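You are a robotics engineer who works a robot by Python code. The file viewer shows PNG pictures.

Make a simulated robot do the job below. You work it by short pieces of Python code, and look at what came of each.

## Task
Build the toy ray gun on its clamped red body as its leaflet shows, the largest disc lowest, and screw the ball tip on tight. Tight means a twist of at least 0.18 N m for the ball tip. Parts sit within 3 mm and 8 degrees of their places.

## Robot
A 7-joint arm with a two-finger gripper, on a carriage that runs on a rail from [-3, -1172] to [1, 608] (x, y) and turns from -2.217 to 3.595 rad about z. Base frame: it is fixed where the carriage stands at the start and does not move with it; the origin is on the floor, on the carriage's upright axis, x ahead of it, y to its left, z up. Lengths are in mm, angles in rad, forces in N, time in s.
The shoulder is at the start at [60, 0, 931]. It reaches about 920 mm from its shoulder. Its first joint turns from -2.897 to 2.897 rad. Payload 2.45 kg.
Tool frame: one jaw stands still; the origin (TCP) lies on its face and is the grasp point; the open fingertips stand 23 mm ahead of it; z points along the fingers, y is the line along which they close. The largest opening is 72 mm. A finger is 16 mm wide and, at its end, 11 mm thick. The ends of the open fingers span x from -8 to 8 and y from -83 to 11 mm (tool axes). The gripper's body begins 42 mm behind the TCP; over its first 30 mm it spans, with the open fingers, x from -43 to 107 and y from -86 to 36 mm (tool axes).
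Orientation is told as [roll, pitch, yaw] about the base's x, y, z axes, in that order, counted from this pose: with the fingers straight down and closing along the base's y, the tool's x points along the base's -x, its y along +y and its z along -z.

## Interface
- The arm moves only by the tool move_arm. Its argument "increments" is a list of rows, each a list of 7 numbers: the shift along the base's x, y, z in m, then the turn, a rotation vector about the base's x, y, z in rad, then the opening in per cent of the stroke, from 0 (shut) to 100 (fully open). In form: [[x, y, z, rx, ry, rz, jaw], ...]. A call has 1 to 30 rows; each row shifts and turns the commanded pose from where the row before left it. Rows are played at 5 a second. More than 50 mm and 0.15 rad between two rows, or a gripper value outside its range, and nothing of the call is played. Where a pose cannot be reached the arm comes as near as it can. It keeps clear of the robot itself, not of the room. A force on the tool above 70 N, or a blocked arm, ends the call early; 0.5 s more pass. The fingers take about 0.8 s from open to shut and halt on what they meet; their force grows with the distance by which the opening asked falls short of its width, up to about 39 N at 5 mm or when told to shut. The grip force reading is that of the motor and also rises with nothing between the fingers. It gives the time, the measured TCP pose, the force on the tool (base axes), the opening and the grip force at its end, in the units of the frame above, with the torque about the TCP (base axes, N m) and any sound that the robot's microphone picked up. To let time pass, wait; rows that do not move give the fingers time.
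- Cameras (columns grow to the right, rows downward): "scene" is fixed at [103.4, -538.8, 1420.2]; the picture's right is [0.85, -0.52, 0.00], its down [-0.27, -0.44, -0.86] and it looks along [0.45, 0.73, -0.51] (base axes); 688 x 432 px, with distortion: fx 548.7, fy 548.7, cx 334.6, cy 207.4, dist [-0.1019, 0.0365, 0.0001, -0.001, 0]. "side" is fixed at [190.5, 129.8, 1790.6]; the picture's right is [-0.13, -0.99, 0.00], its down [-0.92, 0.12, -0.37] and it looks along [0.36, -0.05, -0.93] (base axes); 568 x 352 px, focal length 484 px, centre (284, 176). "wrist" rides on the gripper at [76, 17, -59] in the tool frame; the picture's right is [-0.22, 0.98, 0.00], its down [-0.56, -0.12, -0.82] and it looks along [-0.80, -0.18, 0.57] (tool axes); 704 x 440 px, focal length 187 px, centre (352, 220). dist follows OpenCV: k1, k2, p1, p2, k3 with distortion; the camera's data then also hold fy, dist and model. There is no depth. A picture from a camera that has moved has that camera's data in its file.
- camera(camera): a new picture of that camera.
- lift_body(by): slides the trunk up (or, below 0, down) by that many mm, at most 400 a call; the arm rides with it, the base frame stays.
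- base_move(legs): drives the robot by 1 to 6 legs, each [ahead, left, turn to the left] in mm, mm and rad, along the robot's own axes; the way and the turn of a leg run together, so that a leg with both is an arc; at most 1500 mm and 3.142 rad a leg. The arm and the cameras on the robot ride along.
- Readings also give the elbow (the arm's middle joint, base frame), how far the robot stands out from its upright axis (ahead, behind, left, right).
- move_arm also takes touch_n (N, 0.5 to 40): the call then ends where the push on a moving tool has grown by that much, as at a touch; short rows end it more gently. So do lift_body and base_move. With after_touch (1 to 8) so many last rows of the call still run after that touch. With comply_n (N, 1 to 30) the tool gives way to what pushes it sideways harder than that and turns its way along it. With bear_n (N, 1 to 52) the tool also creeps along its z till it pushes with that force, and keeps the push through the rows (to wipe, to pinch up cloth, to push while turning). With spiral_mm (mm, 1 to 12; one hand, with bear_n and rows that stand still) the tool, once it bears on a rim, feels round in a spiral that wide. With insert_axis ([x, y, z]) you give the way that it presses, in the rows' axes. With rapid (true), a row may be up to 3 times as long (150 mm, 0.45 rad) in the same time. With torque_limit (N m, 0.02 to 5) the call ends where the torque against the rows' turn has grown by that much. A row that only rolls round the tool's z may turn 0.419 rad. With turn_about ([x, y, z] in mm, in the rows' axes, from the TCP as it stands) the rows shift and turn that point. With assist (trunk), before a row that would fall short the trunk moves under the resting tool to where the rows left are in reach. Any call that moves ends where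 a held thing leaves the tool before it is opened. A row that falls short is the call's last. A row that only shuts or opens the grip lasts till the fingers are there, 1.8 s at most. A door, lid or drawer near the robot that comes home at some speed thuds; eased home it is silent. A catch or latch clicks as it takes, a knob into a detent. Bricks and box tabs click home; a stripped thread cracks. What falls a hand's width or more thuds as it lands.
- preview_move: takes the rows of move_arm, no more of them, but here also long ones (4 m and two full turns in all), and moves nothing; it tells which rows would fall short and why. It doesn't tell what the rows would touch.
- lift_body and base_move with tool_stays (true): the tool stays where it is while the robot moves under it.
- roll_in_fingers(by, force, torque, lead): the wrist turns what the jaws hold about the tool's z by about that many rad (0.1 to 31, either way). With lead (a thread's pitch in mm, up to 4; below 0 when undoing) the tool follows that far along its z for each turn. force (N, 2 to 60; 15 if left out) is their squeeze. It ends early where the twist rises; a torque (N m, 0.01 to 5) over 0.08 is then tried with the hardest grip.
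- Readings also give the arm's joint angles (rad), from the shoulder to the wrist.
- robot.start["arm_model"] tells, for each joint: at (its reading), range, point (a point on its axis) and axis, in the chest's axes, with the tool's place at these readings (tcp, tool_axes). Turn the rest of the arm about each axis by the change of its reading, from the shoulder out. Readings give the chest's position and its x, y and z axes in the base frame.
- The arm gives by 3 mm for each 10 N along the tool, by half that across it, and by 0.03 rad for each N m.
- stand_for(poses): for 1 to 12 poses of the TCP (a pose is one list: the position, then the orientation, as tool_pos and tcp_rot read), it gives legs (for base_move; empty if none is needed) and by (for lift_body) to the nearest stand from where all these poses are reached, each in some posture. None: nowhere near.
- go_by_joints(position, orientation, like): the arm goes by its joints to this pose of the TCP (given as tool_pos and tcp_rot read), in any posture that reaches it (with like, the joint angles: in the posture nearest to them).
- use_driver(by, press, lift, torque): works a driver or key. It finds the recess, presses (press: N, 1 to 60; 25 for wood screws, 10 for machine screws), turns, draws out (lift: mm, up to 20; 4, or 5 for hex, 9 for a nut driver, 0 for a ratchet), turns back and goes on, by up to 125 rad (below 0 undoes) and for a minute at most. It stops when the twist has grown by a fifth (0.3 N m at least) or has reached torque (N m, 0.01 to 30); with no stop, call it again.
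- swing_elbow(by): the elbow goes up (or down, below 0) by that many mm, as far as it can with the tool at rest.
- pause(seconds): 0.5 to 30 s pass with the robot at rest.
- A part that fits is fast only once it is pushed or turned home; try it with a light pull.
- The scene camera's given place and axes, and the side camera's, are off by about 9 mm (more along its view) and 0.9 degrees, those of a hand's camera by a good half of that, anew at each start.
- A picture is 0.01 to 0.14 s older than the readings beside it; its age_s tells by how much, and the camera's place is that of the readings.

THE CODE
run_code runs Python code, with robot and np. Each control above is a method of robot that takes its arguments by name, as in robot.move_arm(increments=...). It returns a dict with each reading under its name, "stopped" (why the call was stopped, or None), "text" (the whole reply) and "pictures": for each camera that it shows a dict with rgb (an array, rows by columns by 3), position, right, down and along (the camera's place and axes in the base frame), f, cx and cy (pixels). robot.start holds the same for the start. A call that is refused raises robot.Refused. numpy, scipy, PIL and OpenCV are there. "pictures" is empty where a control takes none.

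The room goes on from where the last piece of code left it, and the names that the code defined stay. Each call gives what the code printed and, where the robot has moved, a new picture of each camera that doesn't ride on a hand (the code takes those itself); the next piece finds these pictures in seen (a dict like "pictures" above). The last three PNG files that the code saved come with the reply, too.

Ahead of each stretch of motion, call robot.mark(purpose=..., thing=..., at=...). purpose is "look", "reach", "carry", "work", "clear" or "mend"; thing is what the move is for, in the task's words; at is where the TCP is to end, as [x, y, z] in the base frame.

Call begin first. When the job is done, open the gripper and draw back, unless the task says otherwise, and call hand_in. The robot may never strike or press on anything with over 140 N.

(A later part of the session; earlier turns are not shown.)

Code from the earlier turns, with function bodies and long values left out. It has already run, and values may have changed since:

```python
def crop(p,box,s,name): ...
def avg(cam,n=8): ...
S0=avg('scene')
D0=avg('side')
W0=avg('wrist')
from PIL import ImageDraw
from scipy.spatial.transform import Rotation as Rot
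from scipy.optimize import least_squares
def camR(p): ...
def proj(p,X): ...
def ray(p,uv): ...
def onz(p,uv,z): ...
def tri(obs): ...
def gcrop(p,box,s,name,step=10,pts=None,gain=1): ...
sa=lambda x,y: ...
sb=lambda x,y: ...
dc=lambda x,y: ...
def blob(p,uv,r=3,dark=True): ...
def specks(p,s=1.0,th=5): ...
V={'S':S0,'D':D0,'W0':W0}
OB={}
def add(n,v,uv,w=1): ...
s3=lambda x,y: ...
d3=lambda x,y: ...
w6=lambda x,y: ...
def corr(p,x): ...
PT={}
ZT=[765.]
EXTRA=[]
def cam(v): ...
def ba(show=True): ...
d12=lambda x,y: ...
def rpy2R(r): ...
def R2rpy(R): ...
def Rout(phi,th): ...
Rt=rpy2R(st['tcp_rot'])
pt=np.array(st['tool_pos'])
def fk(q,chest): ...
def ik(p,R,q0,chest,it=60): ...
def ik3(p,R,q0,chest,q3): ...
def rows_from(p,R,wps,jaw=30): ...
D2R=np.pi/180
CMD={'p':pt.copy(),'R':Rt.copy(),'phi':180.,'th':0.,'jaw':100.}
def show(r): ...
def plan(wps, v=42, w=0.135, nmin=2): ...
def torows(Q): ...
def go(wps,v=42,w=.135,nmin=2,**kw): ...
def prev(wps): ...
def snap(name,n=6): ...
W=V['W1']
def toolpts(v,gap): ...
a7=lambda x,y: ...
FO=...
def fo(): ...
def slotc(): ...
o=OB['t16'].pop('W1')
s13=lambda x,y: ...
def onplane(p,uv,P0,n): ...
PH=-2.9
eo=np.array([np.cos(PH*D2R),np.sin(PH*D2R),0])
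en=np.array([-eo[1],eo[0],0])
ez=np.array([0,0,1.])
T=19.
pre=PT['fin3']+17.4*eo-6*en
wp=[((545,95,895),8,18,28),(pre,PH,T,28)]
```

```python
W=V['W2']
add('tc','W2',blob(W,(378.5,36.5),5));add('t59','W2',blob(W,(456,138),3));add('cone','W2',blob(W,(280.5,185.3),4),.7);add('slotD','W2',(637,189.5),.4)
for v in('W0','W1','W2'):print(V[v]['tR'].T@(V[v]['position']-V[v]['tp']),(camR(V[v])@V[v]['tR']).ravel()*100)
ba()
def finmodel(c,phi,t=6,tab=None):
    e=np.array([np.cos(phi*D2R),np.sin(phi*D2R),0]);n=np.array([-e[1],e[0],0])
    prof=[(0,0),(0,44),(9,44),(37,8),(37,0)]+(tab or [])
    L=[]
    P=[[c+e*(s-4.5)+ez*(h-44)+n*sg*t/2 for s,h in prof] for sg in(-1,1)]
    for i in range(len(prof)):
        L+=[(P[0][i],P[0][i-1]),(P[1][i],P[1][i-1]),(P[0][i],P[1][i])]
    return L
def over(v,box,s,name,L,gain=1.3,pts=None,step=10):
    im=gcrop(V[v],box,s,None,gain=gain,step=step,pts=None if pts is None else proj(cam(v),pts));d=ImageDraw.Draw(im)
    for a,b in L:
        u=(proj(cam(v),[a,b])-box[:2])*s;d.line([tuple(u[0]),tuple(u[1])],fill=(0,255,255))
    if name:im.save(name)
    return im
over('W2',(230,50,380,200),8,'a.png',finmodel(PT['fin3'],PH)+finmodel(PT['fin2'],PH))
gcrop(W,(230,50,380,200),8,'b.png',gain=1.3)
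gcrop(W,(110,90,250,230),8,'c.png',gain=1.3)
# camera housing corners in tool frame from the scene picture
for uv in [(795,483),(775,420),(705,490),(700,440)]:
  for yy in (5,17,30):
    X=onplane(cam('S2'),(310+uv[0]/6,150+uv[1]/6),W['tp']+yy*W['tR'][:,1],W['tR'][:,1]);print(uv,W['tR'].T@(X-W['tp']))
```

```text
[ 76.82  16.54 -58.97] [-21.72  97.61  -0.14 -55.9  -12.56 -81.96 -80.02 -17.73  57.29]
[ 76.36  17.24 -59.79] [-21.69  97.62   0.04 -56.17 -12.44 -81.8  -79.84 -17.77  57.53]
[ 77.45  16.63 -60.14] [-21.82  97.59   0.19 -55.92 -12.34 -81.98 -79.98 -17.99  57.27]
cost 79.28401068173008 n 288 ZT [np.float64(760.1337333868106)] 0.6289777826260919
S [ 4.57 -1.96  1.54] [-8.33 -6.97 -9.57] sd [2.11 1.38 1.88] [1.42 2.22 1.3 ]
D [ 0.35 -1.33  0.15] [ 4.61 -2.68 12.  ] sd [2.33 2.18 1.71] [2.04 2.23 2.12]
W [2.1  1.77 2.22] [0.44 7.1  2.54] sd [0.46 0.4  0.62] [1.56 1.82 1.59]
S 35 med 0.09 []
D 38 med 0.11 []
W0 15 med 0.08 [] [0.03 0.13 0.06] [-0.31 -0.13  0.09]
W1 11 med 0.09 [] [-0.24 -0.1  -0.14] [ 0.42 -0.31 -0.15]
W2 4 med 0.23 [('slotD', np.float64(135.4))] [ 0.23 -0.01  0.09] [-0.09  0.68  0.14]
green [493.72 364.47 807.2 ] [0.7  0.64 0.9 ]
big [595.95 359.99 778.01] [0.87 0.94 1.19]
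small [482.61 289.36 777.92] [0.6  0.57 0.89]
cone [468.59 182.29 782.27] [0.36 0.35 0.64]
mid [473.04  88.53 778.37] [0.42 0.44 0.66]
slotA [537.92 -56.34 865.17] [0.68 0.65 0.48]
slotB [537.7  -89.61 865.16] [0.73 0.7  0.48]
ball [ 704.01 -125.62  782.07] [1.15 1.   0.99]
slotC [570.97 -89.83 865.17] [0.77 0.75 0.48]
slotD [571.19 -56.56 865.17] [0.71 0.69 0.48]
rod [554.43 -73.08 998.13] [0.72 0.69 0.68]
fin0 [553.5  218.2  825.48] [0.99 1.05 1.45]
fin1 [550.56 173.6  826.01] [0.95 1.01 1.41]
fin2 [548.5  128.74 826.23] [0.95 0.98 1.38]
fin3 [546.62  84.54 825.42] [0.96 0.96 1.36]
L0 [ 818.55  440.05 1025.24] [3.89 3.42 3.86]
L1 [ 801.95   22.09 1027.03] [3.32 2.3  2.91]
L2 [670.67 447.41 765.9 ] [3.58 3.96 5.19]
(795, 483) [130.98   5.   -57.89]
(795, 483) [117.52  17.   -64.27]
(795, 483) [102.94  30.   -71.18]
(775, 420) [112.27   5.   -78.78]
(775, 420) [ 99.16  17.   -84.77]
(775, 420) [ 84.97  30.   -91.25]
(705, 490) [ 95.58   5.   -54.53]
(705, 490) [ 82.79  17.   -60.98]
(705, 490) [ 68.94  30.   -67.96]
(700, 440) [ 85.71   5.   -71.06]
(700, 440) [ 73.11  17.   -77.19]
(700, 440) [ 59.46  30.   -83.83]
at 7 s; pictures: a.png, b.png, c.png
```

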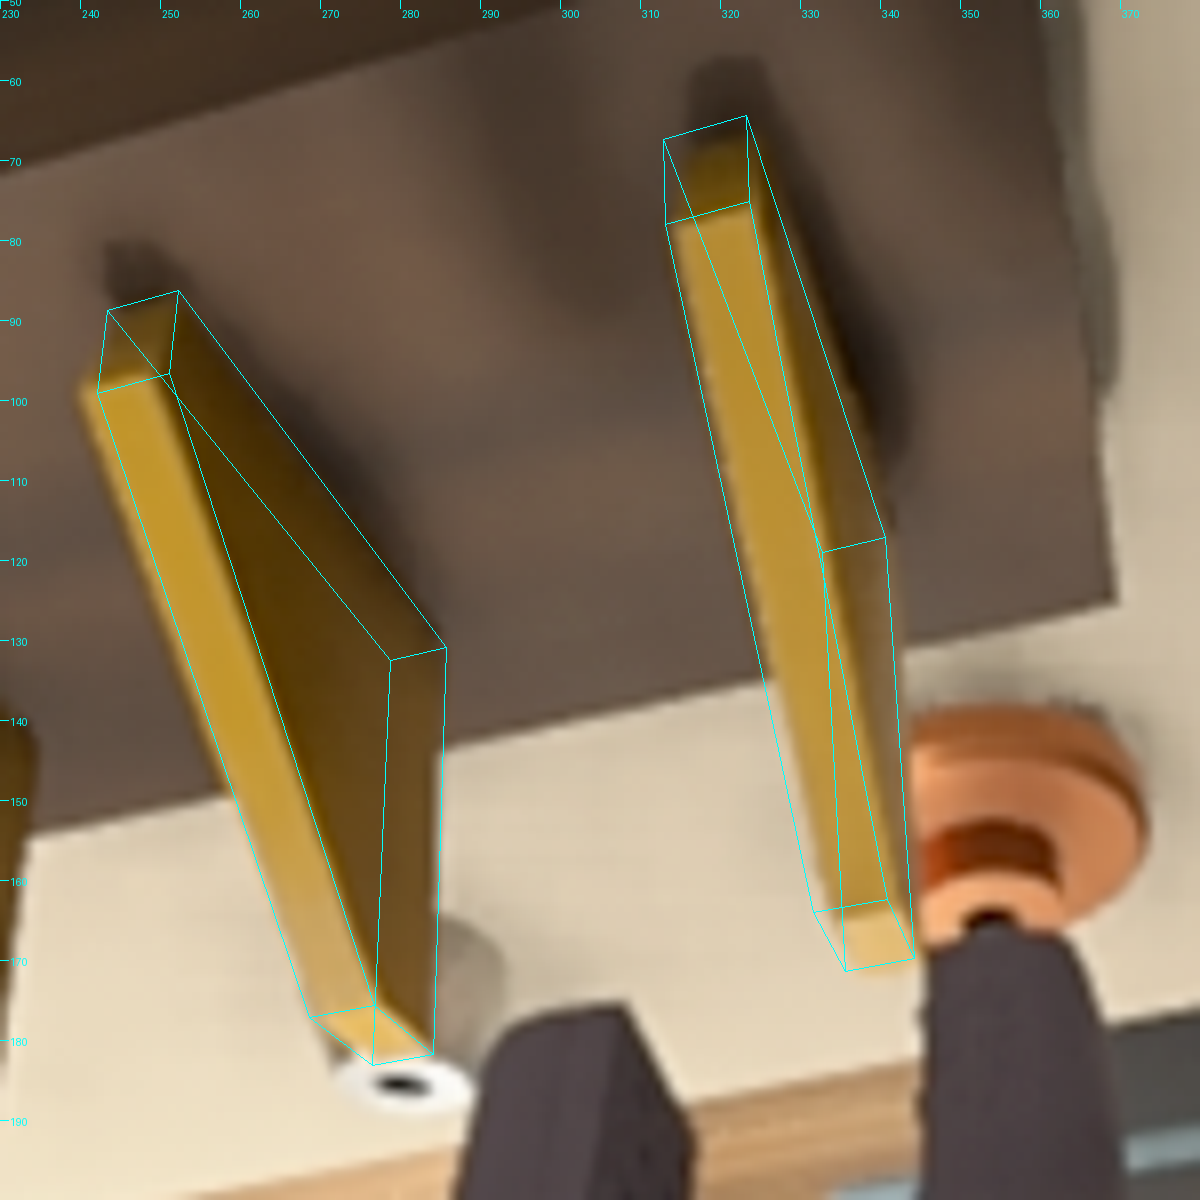

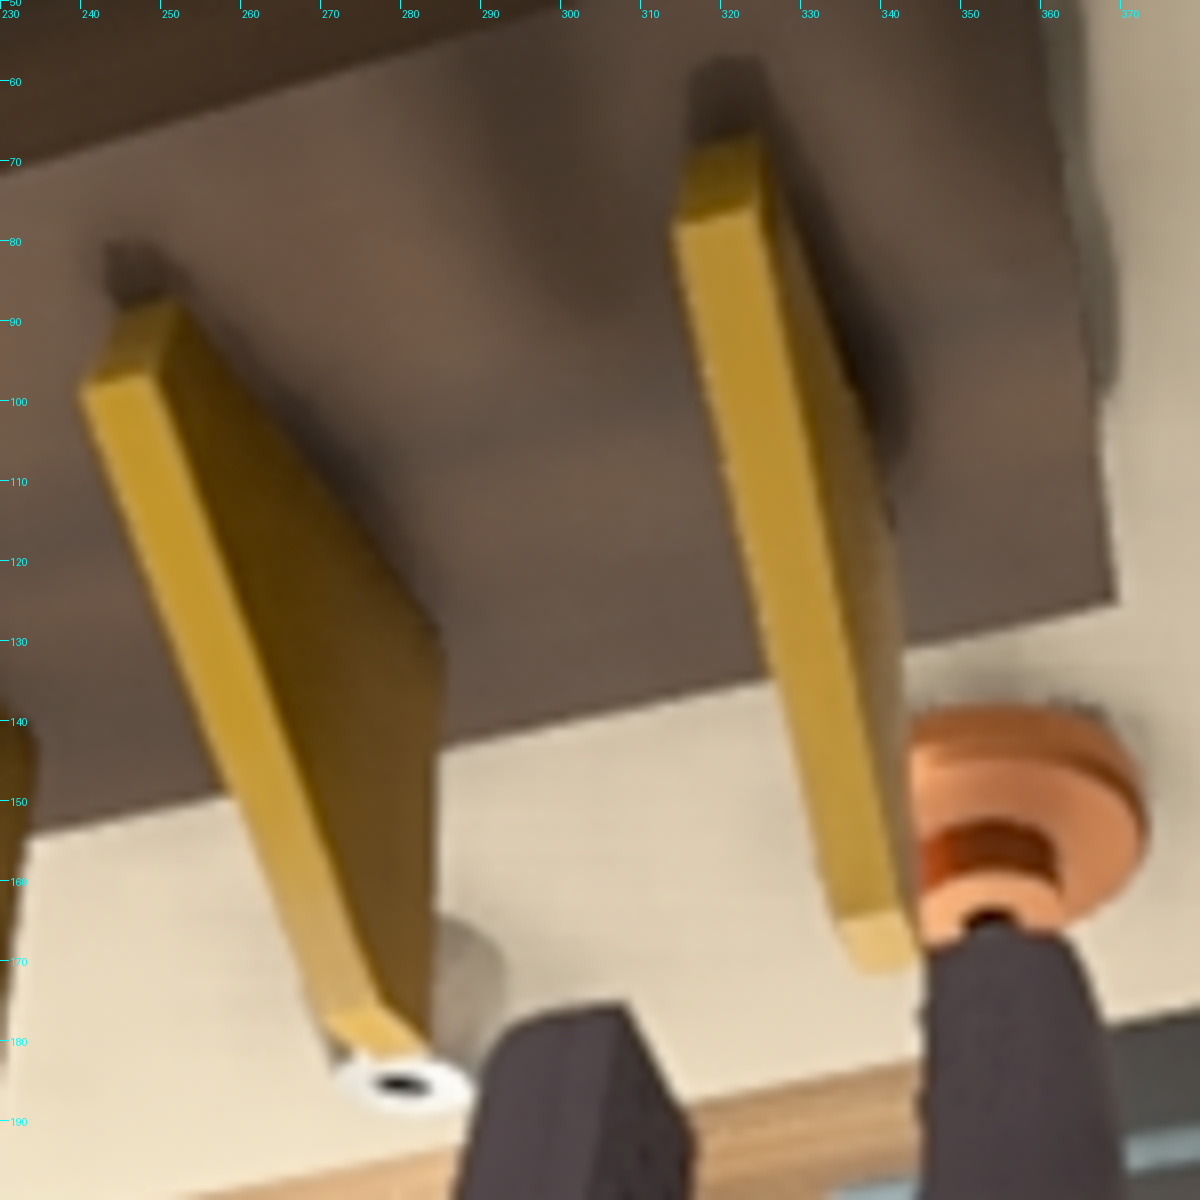

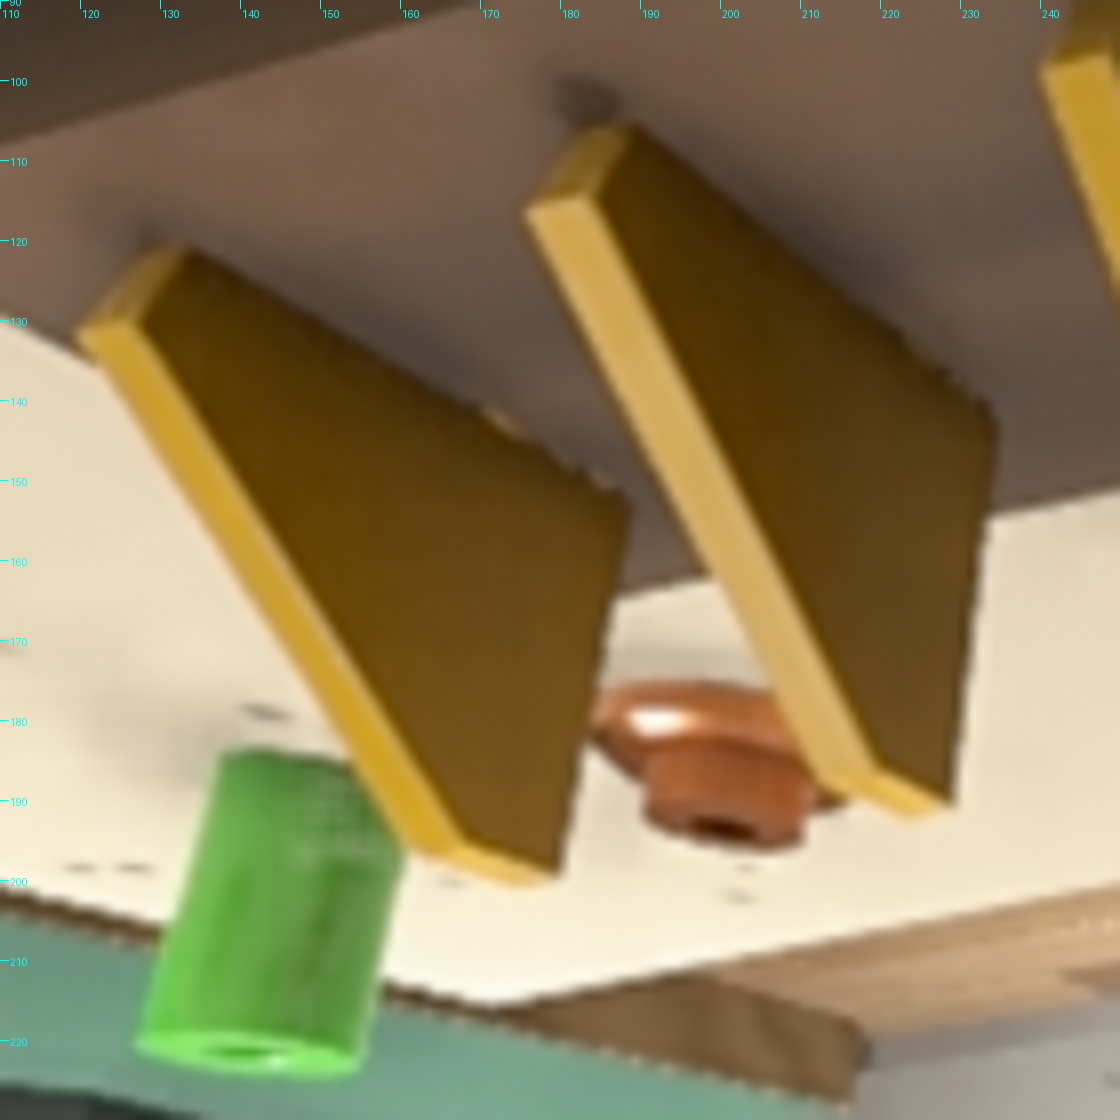

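```python
OB['slotA']['W2']=OB['slotD'].pop('W2')
b8=lambda x,y:(230+x/8,50+y/8);c8=lambda x,y:(110+x/8,90+y/8)
for n,uv in [('green',(245,1052)),('small',(720,828)),('tb',(265,712)),('t60',(78,868)),('t61',(133,868)),('t63',(453,881)),('t65',(739,897)),('t64',(746,867))]:add(n,'W2',c8(*uv),.6)
add('mid','W2',b8(992,920),.4)
ba()
FC={3:[(3,1,b8(672,224)),(3,-1,b8(755,203)),(2,1,b8(835,917)),(2,-1,b8(903,907)),(1,1,b8(860,975)),(1,-1,b8(920,966)),(4,1,b8(688,150)),(4,-1,b8(765,133))],
2:[(3,1,b8(80,385)),(3,-1,b8(155,368)),(2,1,b8(320,1015)),(2,-1,b8(380,1004)),(1,-1,b8(433,1048)),(4,-1,b8(180,298)),(0,-1,b8(446,640))],
1:[(3,1,c8(525,207)),(3,-1,c8(590,192)),(2,1,c8(822,780)),(2,-1,c8(875,765)),(1,1,c8(905,820)),(1,-1,c8(955,805)),(4,-1,c8(636,120)),(0,-1,c8(1000,420))],
0:[(3,1,c8(75,330)),(3,-1,c8(137,318)),(2,1,c8(415,850)),(2,-1,c8(465,842)),(1,1,c8(515,886)),(1,-1,c8(562,876)),(4,-1,c8(192,247)),(0,-1,c8(632,505))]}
def f(x):
    t,a,b,h,H=x[:5];prof=[(0,0),(0,H),(a,H),(b,h),(b,0)];r=[]
    for i in range(4):
        y=x[5+6*i:11+6*i];R=Rot.from_euler('xyz',y[3:],degrees=True).as_matrix()
        for k,sg,uv in FC[i]:r+=list((proj(cam('W2'),y[:3]+R@[prof[k][0],sg*t/2,prof[k][1]])[0]-uv)/.4)
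        for v in 'SD':r+=list((proj(cam(v),y[:3]+R@[a/2,0,H])[0]-OB['fin%d'%i][v][0])/.35)
        r+=[y[3]/1,y[4]/.5,(y[2]-x[7])/.1]
    return r
s=least_squares(f,np.r_[6,9,37,8,44,np.concatenate([np.r_[PT['fin%d'%i]-[4.5,0,44],0,0,PH] for i in range(4)])])
print(s.cost,s.x[:5]);FIN=s.x[5:].reshape(4,6);print(FIN)
print('cam-implied tool',W['position']-W['tR']@np.array([76.9,16.8,-59.6]),W['tp'])
```

```text
cost 22.079443163521457 n 306 ZT [np.float64(760.3561400439074)] 0.5708893483083922
S [ 3.93 -1.17  1.77] [-7.57 -6.18 -9.14] sd [1.97 1.32 1.81] [1.36 2.07 1.27]
D [ 1.   -1.18  0.33] [ 4.76 -3.03 13.27] sd [2.3  2.15 1.65] [2.   2.21 1.95]
W [2.13 1.78 2.66] [0.55 6.74 3.89] sd [0.46 0.38 0.56] [1.46 1.72 1.28]
S 35 med 0.11 []
D 38 med 0.11 []
W0 15 med 0.10 [] [-0.01  0.2  -0.03] [-0.75 -0.55 -0.2 ]
W1 11 med 0.09 [] [-0.22 -0.18 -0.21] [ 0.44 -0.36 -0.44]
W2 13 med 0.11 [] [ 0.25 -0.    0.24] [0.32 1.14 0.77]
green [494.   364.26 807.62] [0.58 0.56 0.65]
big [596.16 359.67 778.32] [0.85 0.92 1.15]
small [482.73 289.14 778.35] [0.5  0.49 0.67]
cone [468.64 182.04 782.33] [0.35 0.32 0.61]
mid [473.02  88.38 778.45] [0.41 0.41 0.6 ]
slotA [537.72 -56.6  865.13] [0.63 0.61 0.43]
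slotB [537.43 -89.81 865.13] [0.68 0.68 0.43]
ball [ 703.59 -125.88  782.24] [1.1  0.97 0.95]
slotC [570.63 -90.1  865.13] [0.72 0.71 0.43]
slotD [570.93 -56.89 865.14] [0.67 0.65 0.43]
rod [554.16 -73.35 998.05] [0.67 0.65 0.67]
fin0 [553.55 217.91 825.69] [0.98 1.04 1.43]
fin1 [550.57 173.33 826.2 ] [0.95 1.   1.39]
fin2 [548.45 128.49 826.4 ] [0.94 0.97 1.37]
fin3 [546.52  84.3  825.57] [0.95 0.95 1.34]
L0 [ 818.66  439.29 1025.62] [3.9  3.39 3.85]
L1 [ 801.55   21.48 1027.19] [3.3  2.27 2.9 ]
L2 [670.94 446.99 766.3 ] [3.58 3.95 5.17]
129.98795987147383 [ 6.07  8.16 37.08  7.35 42.44]
[[549.07 218.   783.39   0.24  -0.03  -1.87]
 [546.71 172.87 783.38  -0.24  -0.08  -1.55]
 [544.75 127.9  783.38  -0.51  -0.58  -2.23]
 [541.76  82.96 783.43  -0.89   0.32  -2.13]]
cam-implied tool [560.9   76.93 860.53] [560.2  76.8 860.2]
at 7 s; pictures: none, as the robot has not moved
```

```python
def finpose(i):
    y=FIN[i];return y[:3],Rot.from_euler('xyz',y[3:],degrees=True).as_matrix()
def fingrasp(i,clear=0.2):
    o,R=finpose(i);G=o+R@[18,-3-clear,20];return G-15*Rout(PH*D2R,T*D2R)[:,2]
OFF=np.array([560.6,76.9,860.4])-CMD['p']   # measured minus commanded
CMD['p']=CMD['p']+OFF
g=fingrasp(3);print(g,CMD['p'])
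robot.mark(purpose='reach',thing='first fin',at=g.tolist())
r=go([(g-2*en+ez*6,PH,T,26),(g,PH,T,22)],v=14)
def grip(j,n=1):
    r=robot.move_arm(increments=[[0,0,0,0,0,0,j]]*n);CMD['jaw']=j;show(r);return r
if not r['stopped'] and np.linalg.norm(r['force'])<4: r=grip(0)
snap('W3');snap('S3')
gcrop(V['W3'],(230,110,410,290),6,'a.png',gain=1.4)
gcrop(V['S3'],(310,170,480,340),6,'b.png',gain=1.4)
```

```text
[564.63  79.16 817.55] [560.6  76.9 860.4]
{'clock': 8.4, 'stopped': None, 'tool_pos': [565.1, 79.3, 815.6], 'tcp_rot': [0.002, -0.332, 3.094], 'force': [-1.1, 0.9, -0.2], 'torque': [0.01, -0.03, 0.01], 'finger_gap': 15.9, 'grip_force': 0.0, 'joint angles': [-0.265, 0.794, -0.204, 1.573, -0.161, 1.332, 2.787]}
["joints allow a turn about the tool's z of: [1.92, -6.283]"]
  meas-cmd [ 0.47  0.14 -1.95] [-1.87  0.48  3.67] chest [-0.3, 0.3, 930.4] elbow [366.7, 73.3, 1189.7]
{'clock': 9.2, 'stopped': None, 'tool_pos': [565.0, 79.4, 815.7], 'tcp_rot': [0.002, -0.332, 3.094], 'force': [0.0, -0.4, 0.5], 'torque': [-0.02, 0.02, 0.01], 'finger_gap': 6.0, 'grip_force': 38.0, 'joint angles': [-0.264, 0.794, -0.204, 1.573, -0.161, 1.332, 2.787]}
['mean force: [-0.15, -0.28, -0.16]', "joints allow a turn about the tool's z of: [1.92, -6.283]"]
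  meas-cmd [ 0.37  0.24 -1.85] [-1.87  0.48  3.67] chest [-0.3, 0.3, 930.4] elbow [366.7, 73.3, 1189.7]
at 9 s; pictures: scene, side, a.png, b.png
```

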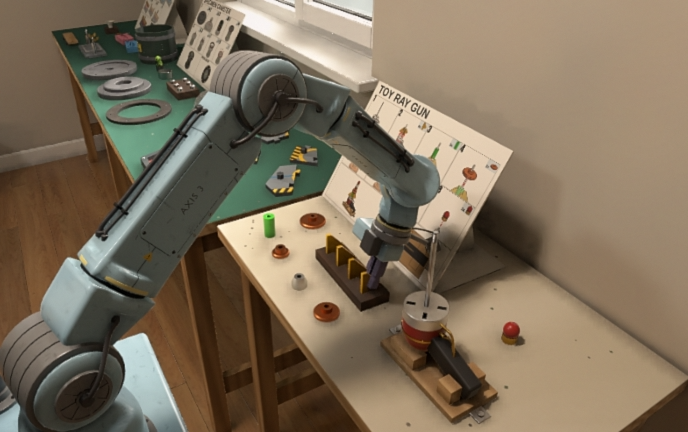

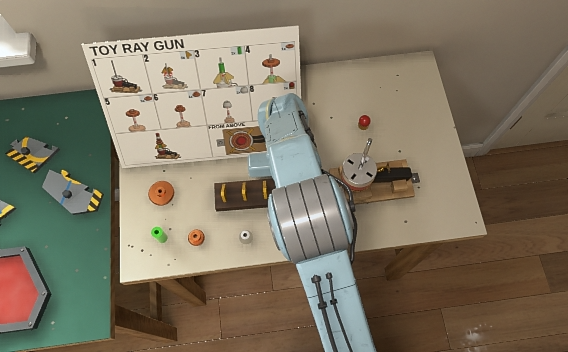

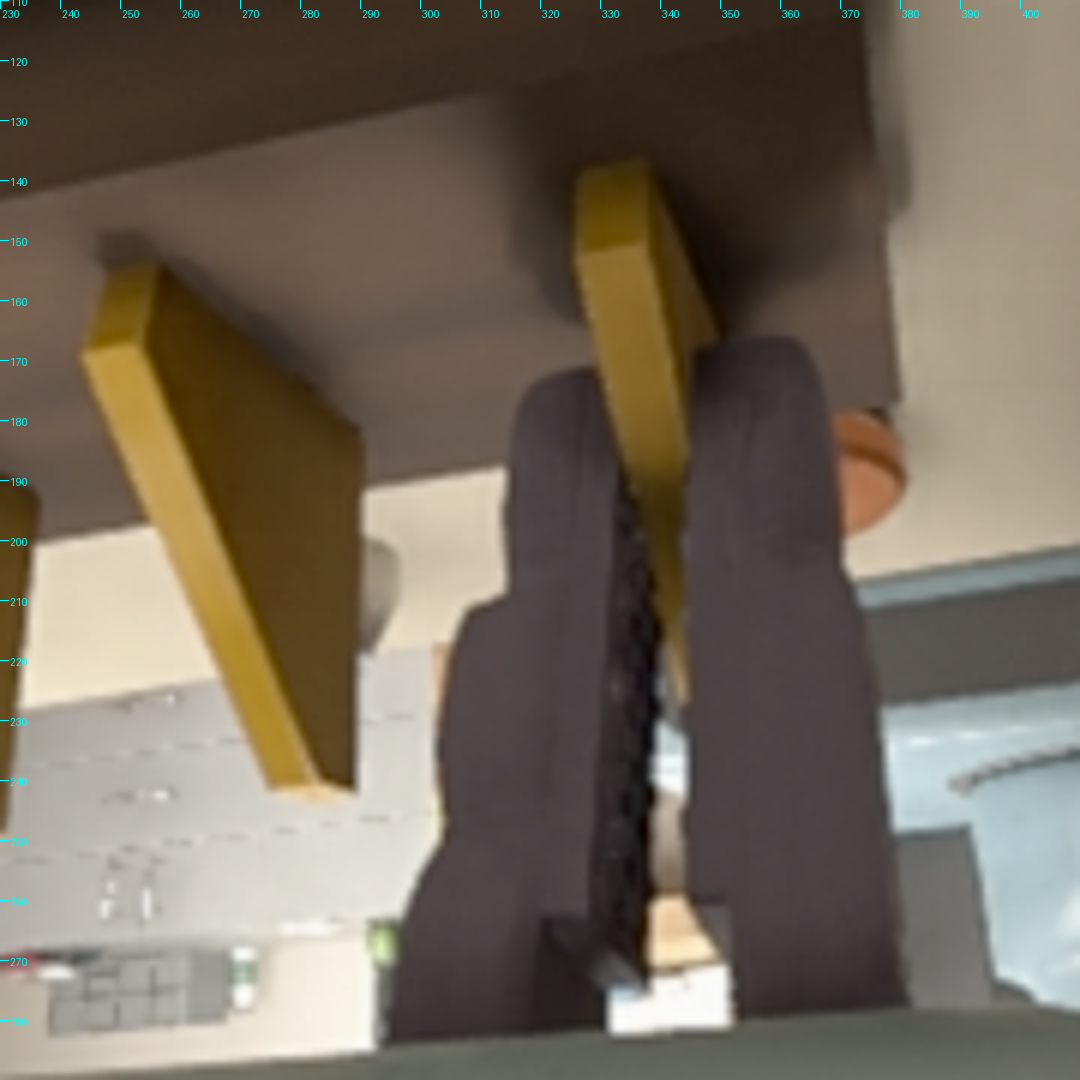

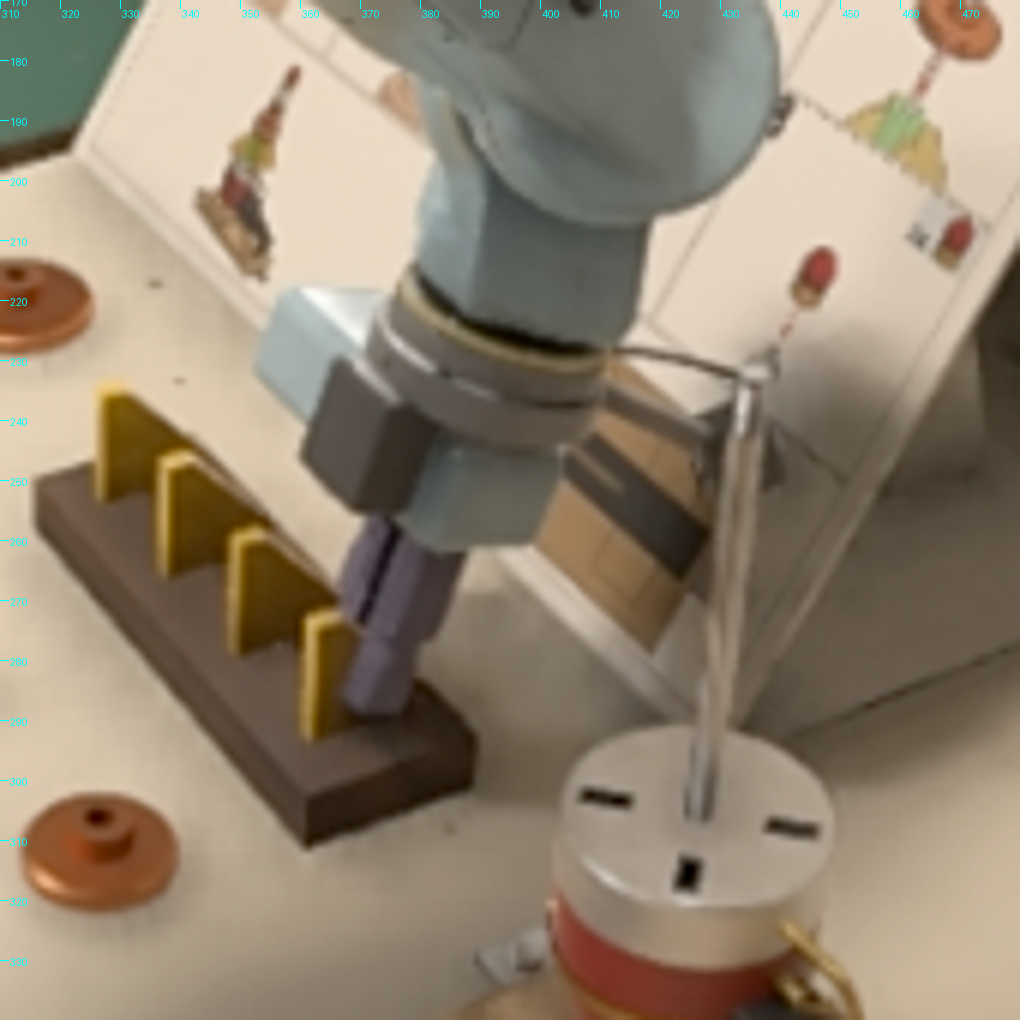

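```python
def centre():return sum(PT['slot'+k] for k in 'ABCD')/4
C=centre()
def slotphi(k):
    d=PT['slot'+k]-centre();a=np.arctan2(d[1],d[0])/D2R;return a+360 if a<-90 else a
def E(phi):return np.array([np.cos(phi*D2R),np.sin(phi*D2R),0])
def finpts(o,R):return np.array([o+R@[s,y,h] for s in np.arange(0,38,3.) for h in np.arange(0,45,4.) for y in(-3,3) if h<=min(44,44-(s-9)*36/28)])
def cyl(c,r,z0,z1):return np.array([[c[0]+rr*np.cos(a),c[1]+rr*np.sin(a),z] for a in np.arange(0,6.28,.3) for z in np.linspace(z0,z1,int((z1-z0)/5)+2) for rr in ((r,) if z<z1 else (r,r*.66,r*.33))])
L3=np.array([654,27,763.])
OBS={'rod':cyl(C,4,865,999),'body':cyl(C,36,800,865),'leaflet':np.array([L3+a*(PT['L2']-L3)+b*(PT['L1']-L3) for a in np.linspace(0,1,70) for b in np.linspace(0,1,60)]),
     'green':cyl(PT['green'],11,760,808),'ball':cyl(PT['ball'],13,760,796)}
for i in range(4):OBS['fin%d'%i]=finpts(*finpose(i))
HELD=[]
def clear(wps):
    Q=plan(wps,v=8,w=.04);out={}
    for k,q in enumerate(Q):
        R=Rout(q[3]*D2R,q[4]*D2R);gap=max(q[5]*.72,HELD[0][1] if HELD else 0)
        B={'palm':((-24,-86,-80),(24,30,-42)),'block':((-43,-18,-82),(-20,18,-43)),'flange':((-37,-37,-160),(37,37,-80)),'wrist':((-70,-70,-260),(70,70,-150)),'cam':((62,0,-90),(100,36,-48)),'cam2':((62,0,-90),(107,36,-62)),'brk':((20,0,-110),(90,25,-70)),'ff':((-9,0,-42),(9,14,23)),'mf':((-9,-gap-14,-42),(9,-gap,23))}
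        for n,P in OBS.items():
            X=(P-q[:3])@R
            ds={b:np.linalg.norm(np.maximum(np.maximum(np.array(lo)-X,X-np.array(hi)),0),axis=1).min() for b,(lo,hi) in B.items()}
            if HELD:ds['held']=cKDTree(X).query(HELD[0][0])[0].min()
            b=min(ds,key=ds.get)
            if n not in out or ds[b]<out[n][0]:out[n]=(round(float(ds[b]),1),b,'%d/%d'%(k+1,len(Q)))
    print({n:v for n,v in out.items() if v[0]<40});return min(v[0] for v in out.values())
from scipy.spatial import cKDTree
W=V['W3'];o,R=finpose(3)
FT=W['tR'].T@(o-W['tp']);FT[1]=-3;print('fin origin in tool',FT)
fp=np.vstack([OBS.pop('fin3'),[o+R@[s,0,-16] for s in(3,10,17)]]);HELD[:]=[((fp-W['tp'])@W['tR'],6)]
def slotpose(k,h,FT,rin=13.5):
    ph=slotphi(k);R=Rout(ph*D2R,T*D2R);return centre()+rin*E(ph)+ez*h-R@FT,ph
tg,ph=slotpose('C',27,FT);print(tg,ph)
p0=CMD['p']
wp=[(p0+ez*22,PH,T,0),(p0+[12,-15,85],PH,T,0),((606,-30,938),-15,T,0),((600,-85,936),-35,T,0),(tg,ph,T,0)]
c=clear(wp);t=prev(wp);print(t)
if c>3 and t.startswith('every'):
    robot.mark(purpose='carry',thing='first fin',at=slotpose('C',0,FT)[0].tolist())
    r=go(wp,v=24)
    snap('W4');snap('S4');snap('D4')
    gcrop(V['W4'],(220,60,460,290),5,'a.png',gain=1.3,pts=proj(cam('W4'),list(PT.values())))
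    gcrop(V['S4'],(390,220,500,340),10,'b.png',gain=1.4)
```

```text
fin origin in tool [-11.59  -3.    38.13]
[ 577.88 -101.75  924.41] -45.50535713566818
{'rod': (6.2, 'block', '40/40'), 'body': (11.2, 'held', '40/40'), 'leaflet': (13.5, 'cam2', '1/40'), 'fin2': (24.9, 'mf', '1/40')}
every row is in reach
{'clock': 12.7, 'stopped': None, 'tool_pos': [578.7, -102.0, 922.6], 'tcp_rot': [0.003, -0.332, 2.351], 'force': [0.7, 0.8, 0.2], 'torque': [0.01, 0.01, -0.01], 'finger_gap': 6.0, 'grip_force': 38.1, 'joint angles': [-0.079, 0.726, -0.555, 1.442, -0.037, 1.696, 2.841]}
["joints allow a turn about the tool's z of: [1.396, -6.283]"]
  meas-cmd [ 0.82 -0.25 -1.81] [-1.72  2.29  4.6 ] chest [-0.3, -0.1, 931.2] elbow [354.1, 6.6, 1217.2]
at 13 s; pictures: scene, side, a.png, b.png
```

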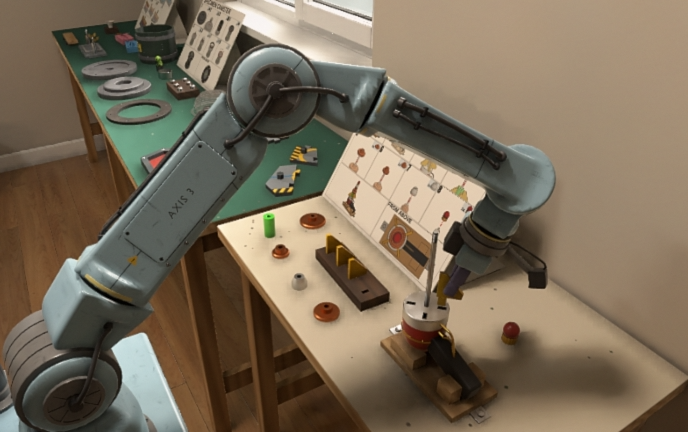

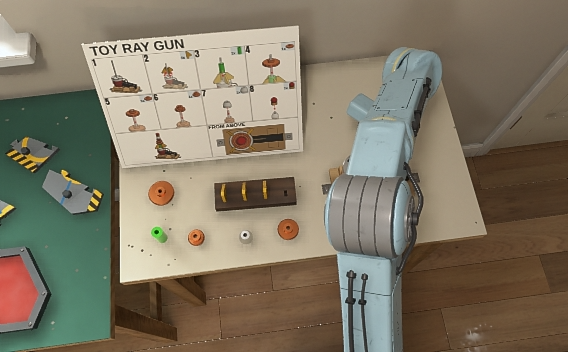

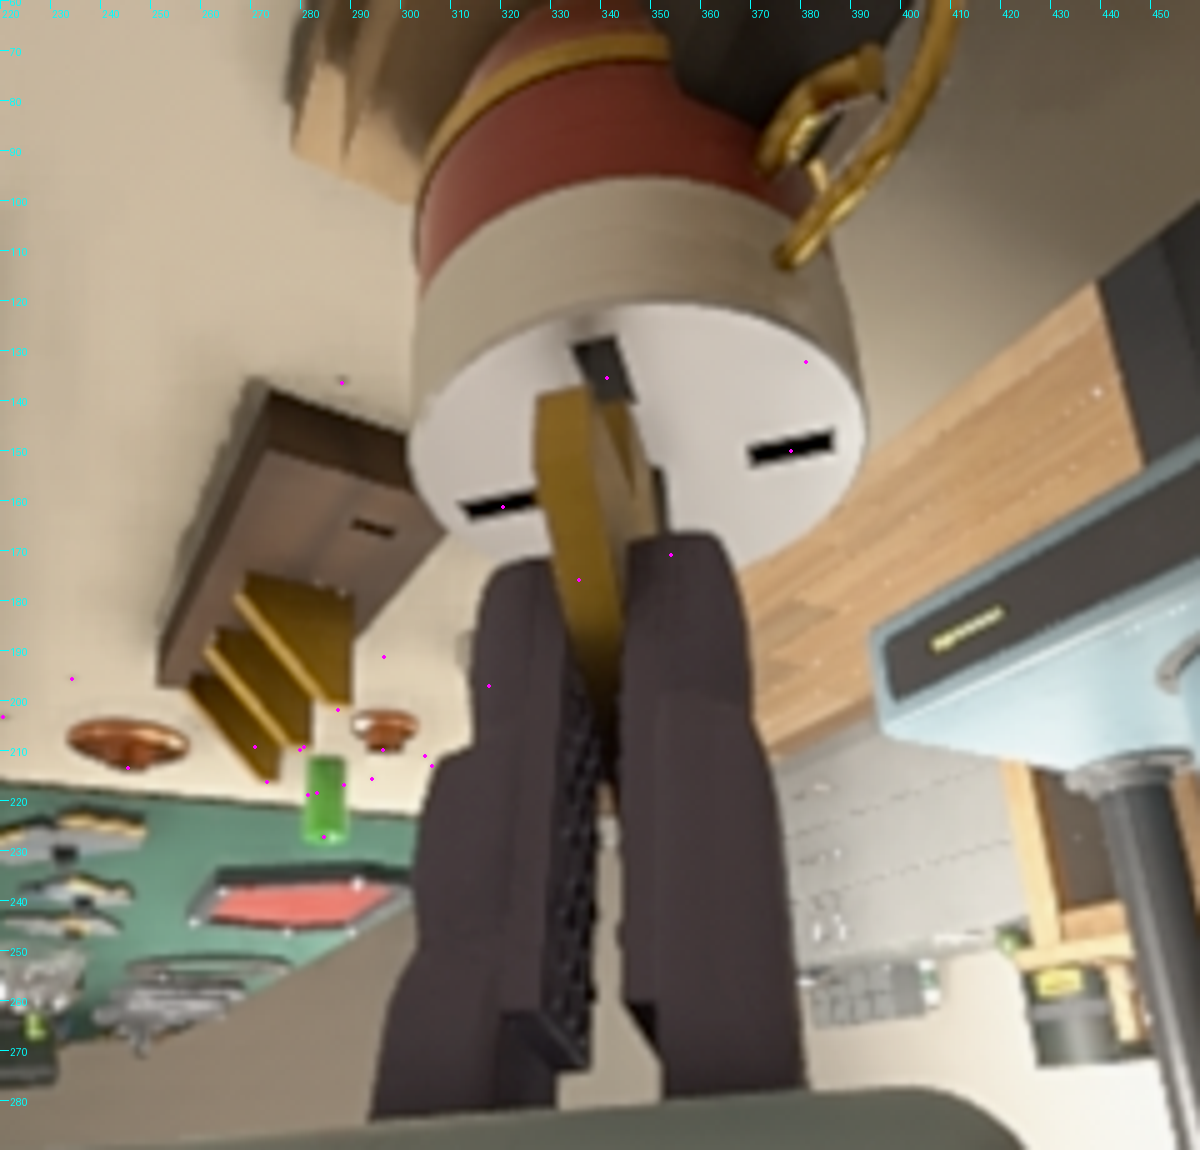

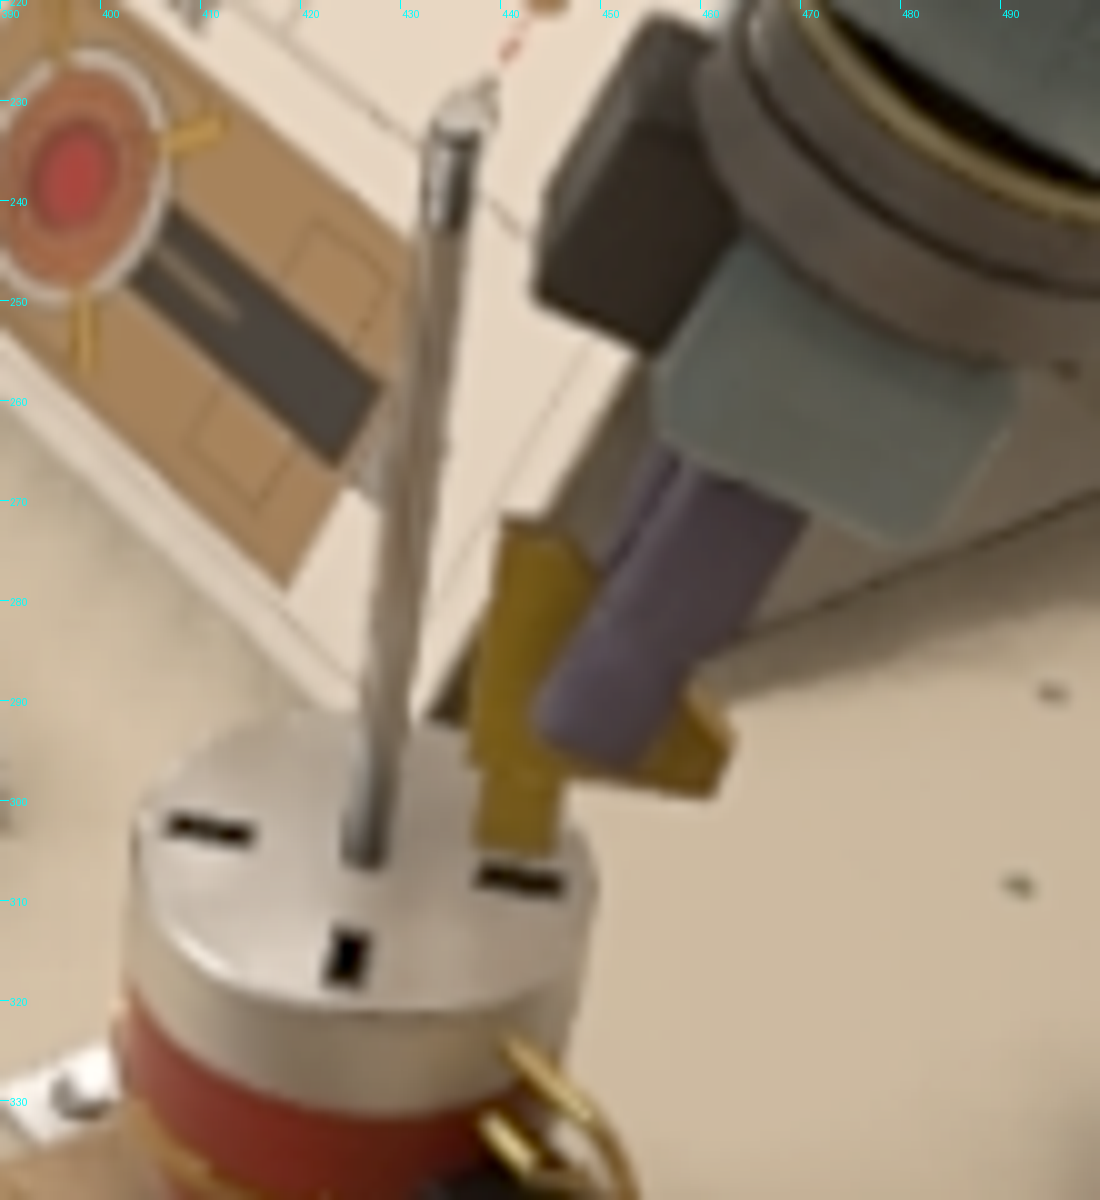

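```python
W=V['W4']
add('slotB','W4',blob(W,(378,149.5),11));add('slotC','W4',(341,135.2),.5);add('tc','W4',blob(W,(288.5,136),2.5));add('t55','W4',blob(W,(234.3,195.5),2),.5);add('green','W4',(284.7,227.3),.4);add('big','W4',(245.6,213),.4)
ba(False);C=centre();ph=slotphi('C');e=E(ph);n=E(ph+90)
B=np.stack([e,n,ez])
b10=lambda x,y:(390+x/10,220+y/10)
for nm,uv in [('tabBL',(473,848)),('tabBR',(552,857)),('tabTL',(483,770)),('tabTR',(565,780)),('finBL',(468,765)),('finTL',(500,530)),('finBR',(714,799))]:
    print(nm,B@(onplane(cam('S4'),b10(*uv),C-3*n,n)-C))
a5=lambda x,y:(220+x/5,60+y/5)
for uv in [(570,344),(614,334),(637,403),(748,449),(833,429),(834,448),(750,467),(457,503),(466,521)]:print(B@(onz(cam('W4'),a5(*uv),C[2])-C))
o=W['tp']+W['tR']@FT;print('fin origin',B@(o-C))
def rect(k,l=7.3,w=3):
    ph=slotphi(k);P=[PT['slot'+k]+a*l*E(ph)+b*w*E(ph+90) for a,b in[(1,1),(1,-1),(-1,-1),(-1,1)]];return [(P[i],P[i-1]) for i in range(4)]
over('W4',(310,115,370,185),14,'a.png',finmodel(o+4.5*e+44*ez,ph,tab=[(16,0),(16,-17),(3,-17),(3,0)])+rect('C'),gain=1.6)
gcrop(W,(310,115,370,185),14,'b.png',gain=1.6)
```

```text
cost 22.926205543506182 n 330 ZT [np.float64(760.1872980214567)] 0.5273758836884489
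S [ 4.12 -1.36  1.24] [-7.82 -6.3  -9.11] sd [1.62 1.28 1.59] [1.32 1.73 1.06]
D [ 0.85 -1.38 -0.09] [ 4.61 -2.83 13.12] sd [2.27 2.1  1.47] [1.97 2.16 1.5 ]
W [2.23 1.79 2.58] [0.49 6.65 3.69] sd [0.43 0.37 0.51] [1.36 1.4  1.07]
S 35 med 0.10 []
D 38 med 0.10 []
W0 15 med 0.09 [] [-0.01  0.18 -0.04] [-0.59 -0.52 -0.15]
W1 11 med 0.08 [] [-0.24 -0.18 -0.21] [ 0.47 -0.3  -0.46]
W2 13 med 0.11 [] [ 0.29 -0.09  0.23] [0.55 1.18 0.9 ]
W4 6 med 0.15 [] [-0.01  0.12  0.03] [-0.41 -0.13 -0.16]
tabBL [15.76 -3.    7.46]
tabBR [27.51 -3.    8.2 ]
tabTL [15.62 -3.   22.71]
tabTR [27.7  -3.   23.29]
finBL [13.34 -3.   23.2 ]
finTL [13.3  -3.   67.35]
finBR [49.53 -3.   24.17]
[30.23  3.    0.  ]
[30.27 -2.86  0.  ]
[16.98 -2.86  0.  ]
[  1.99 -17.01   0.  ]
[  2.78 -29.99   0.  ]
[ -1.87 -30.04   0.  ]
[ -2.58 -16.83   0.  ]
[ 2.73 30.26  0.  ]
[-2.42 30.87  0.  ]
fin origin [14.05  0.22 25.26]
at 13 s; pictures: a.png, b.png
```

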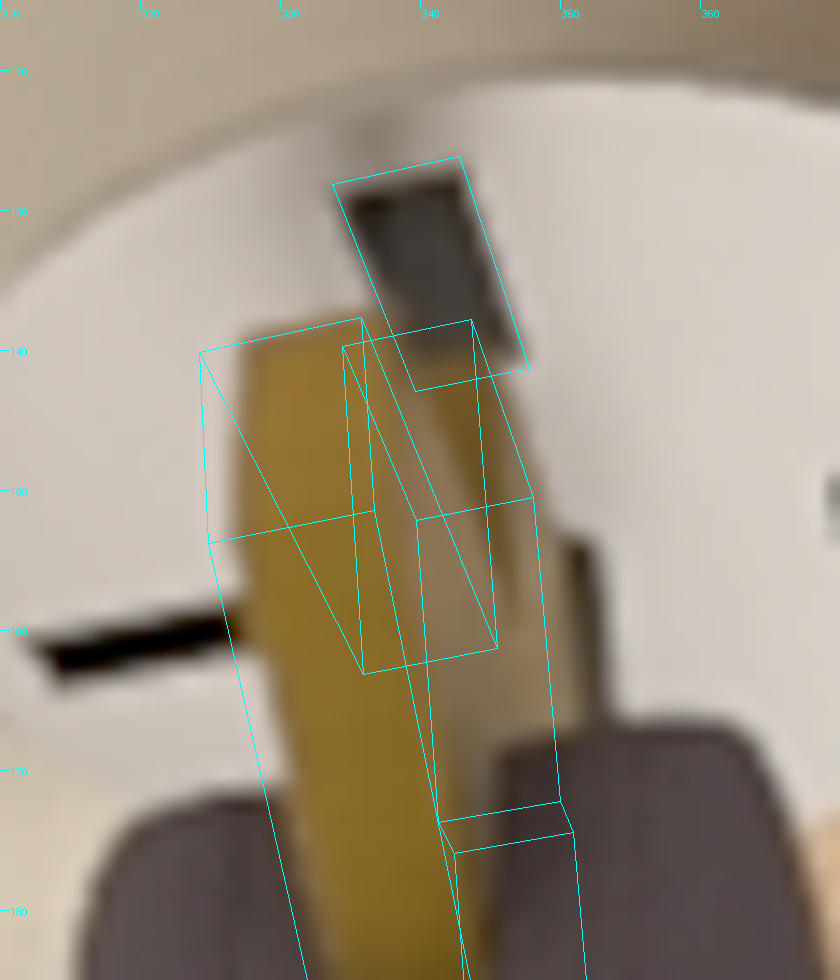

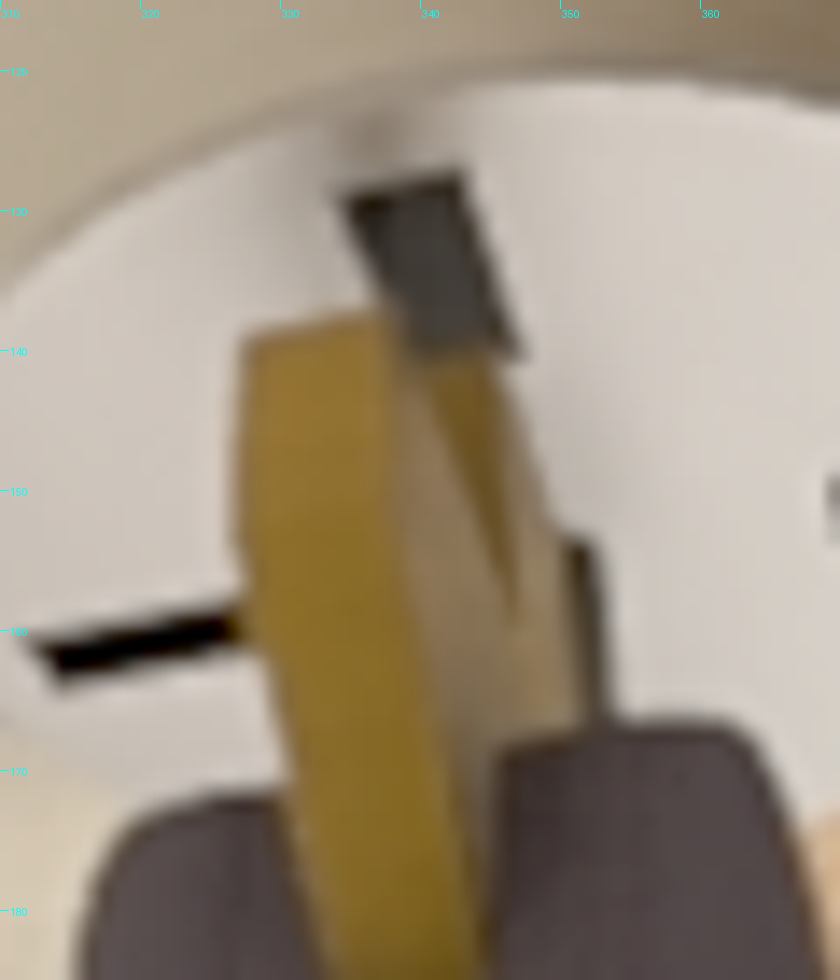

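```python
b14=lambda x,y:(310+x/14,115+y/14)
for nm,s_,w_ in [('finBR',(714,799),(392,305)),('tabBR',(552,857),(485,345)),('tabTR',(565,780),(516,630))]:
    X,er=tri([(cam('S4'),b10(*s_)),(cam('W4'),b14(*w_))]);print(nm,B@(X-C),er)
for uv,rr in [((243,335),49.8),((392,305),49.8),((485,345),27.7),((516,630),27.7),((556,525),15.7)]:print(B@(onplane(cam('W4'),b14(*uv),C+rr*e,e)-C))
HO=np.array([V[v]['tR'].T@(V[v]['position']-V[v]['tp']) for v in V if v[0]=='W']);print(HO,HO.mean(0))
print(np.array([Rot.from_matrix((camR(V[v])@V[v]['tR']).T@(camR(W0)@W0['tR'])).as_rotvec()*1000 for v in V if v[0]=='W']))
```

```text
finBR [49.68 -3.46 24.16] [array([0.1, 0.2]), array([-0.3,  0.7])]
tabBR [27.58 -2.79  7.84] [array([0. , 0.1]), array([-0.1,  0.2])]
tabTR [27.78 -3.13 23.15] [array([0. , 0.1]), array([-0.2,  0.3])]
[49.8   1.96 23.82]
[49.8  -3.65 23.9 ]
[27.7  -2.89  7.77]
[27.7  -3.23 22.88]
[15.7  -3.55  9.08]
[[ 76.82  16.54 -58.97]
 [ 76.36  17.24 -59.79]
 [ 77.45  16.63 -60.14]
 [ 76.86  17.03 -61.48]
 [ 76.66  17.1  -60.33]] [ 76.83  16.91 -60.14]
[[ 0.    0.    0.  ]
 [ 1.16  3.17 -0.35]
 [ 3.29  0.38  1.  ]
 [ 4.79 -1.16  1.85]
 [ 0.24  0.15  0.78]]
at 13 s; pictures: none, as the robot has not moved
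```

```python
r=go([(CMD['p']+1.9*e+.6*n-5*ez,CMD['phi'],T,0)],v=4)
snap('W5');snap('S5')
gcrop(V['W5'],(310,115,400,185),12,'a.png',gain=1.6,pts=proj(cam('W5'),[PT['slot'+k] for k in 'BCD']))
gcrop(V['S5'],(420,280,470,320),20,'b.png',gain=1.4)
print(B@(V['W5']['position']-V['W4']['position']),B@(V['W5']['tp']-V['W4']['tp']))
```

```text
{'clock': 13.7, 'stopped': None, 'tool_pos': [580.4, -102.7, 918.7], 'tcp_rot': [-0.001, -0.333, 2.352], 'force': [0.2, -0.1, -0.6], 'torque': [0.01, -0.02, 0.03], 'finger_gap': 6.0, 'grip_force': 37.8, 'joint angles': [-0.101, 0.745, -0.602, 1.436, -0.007, 1.71, 2.806]}
["joints allow a turn about the tool's z of: [1.396, -6.283]"]
  meas-cmd [ 0.76 -0.02 -0.71] [1.65 0.3  4.3 ] chest [-0.4, 0.0, 930.7] elbow [361.2, 9.3, 1207.0]
[ 2.68  1.15 -5.3 ] [ 1.69  0.72 -3.9 ]
at 14 s; pictures: scene, side, a.png, b.png
```

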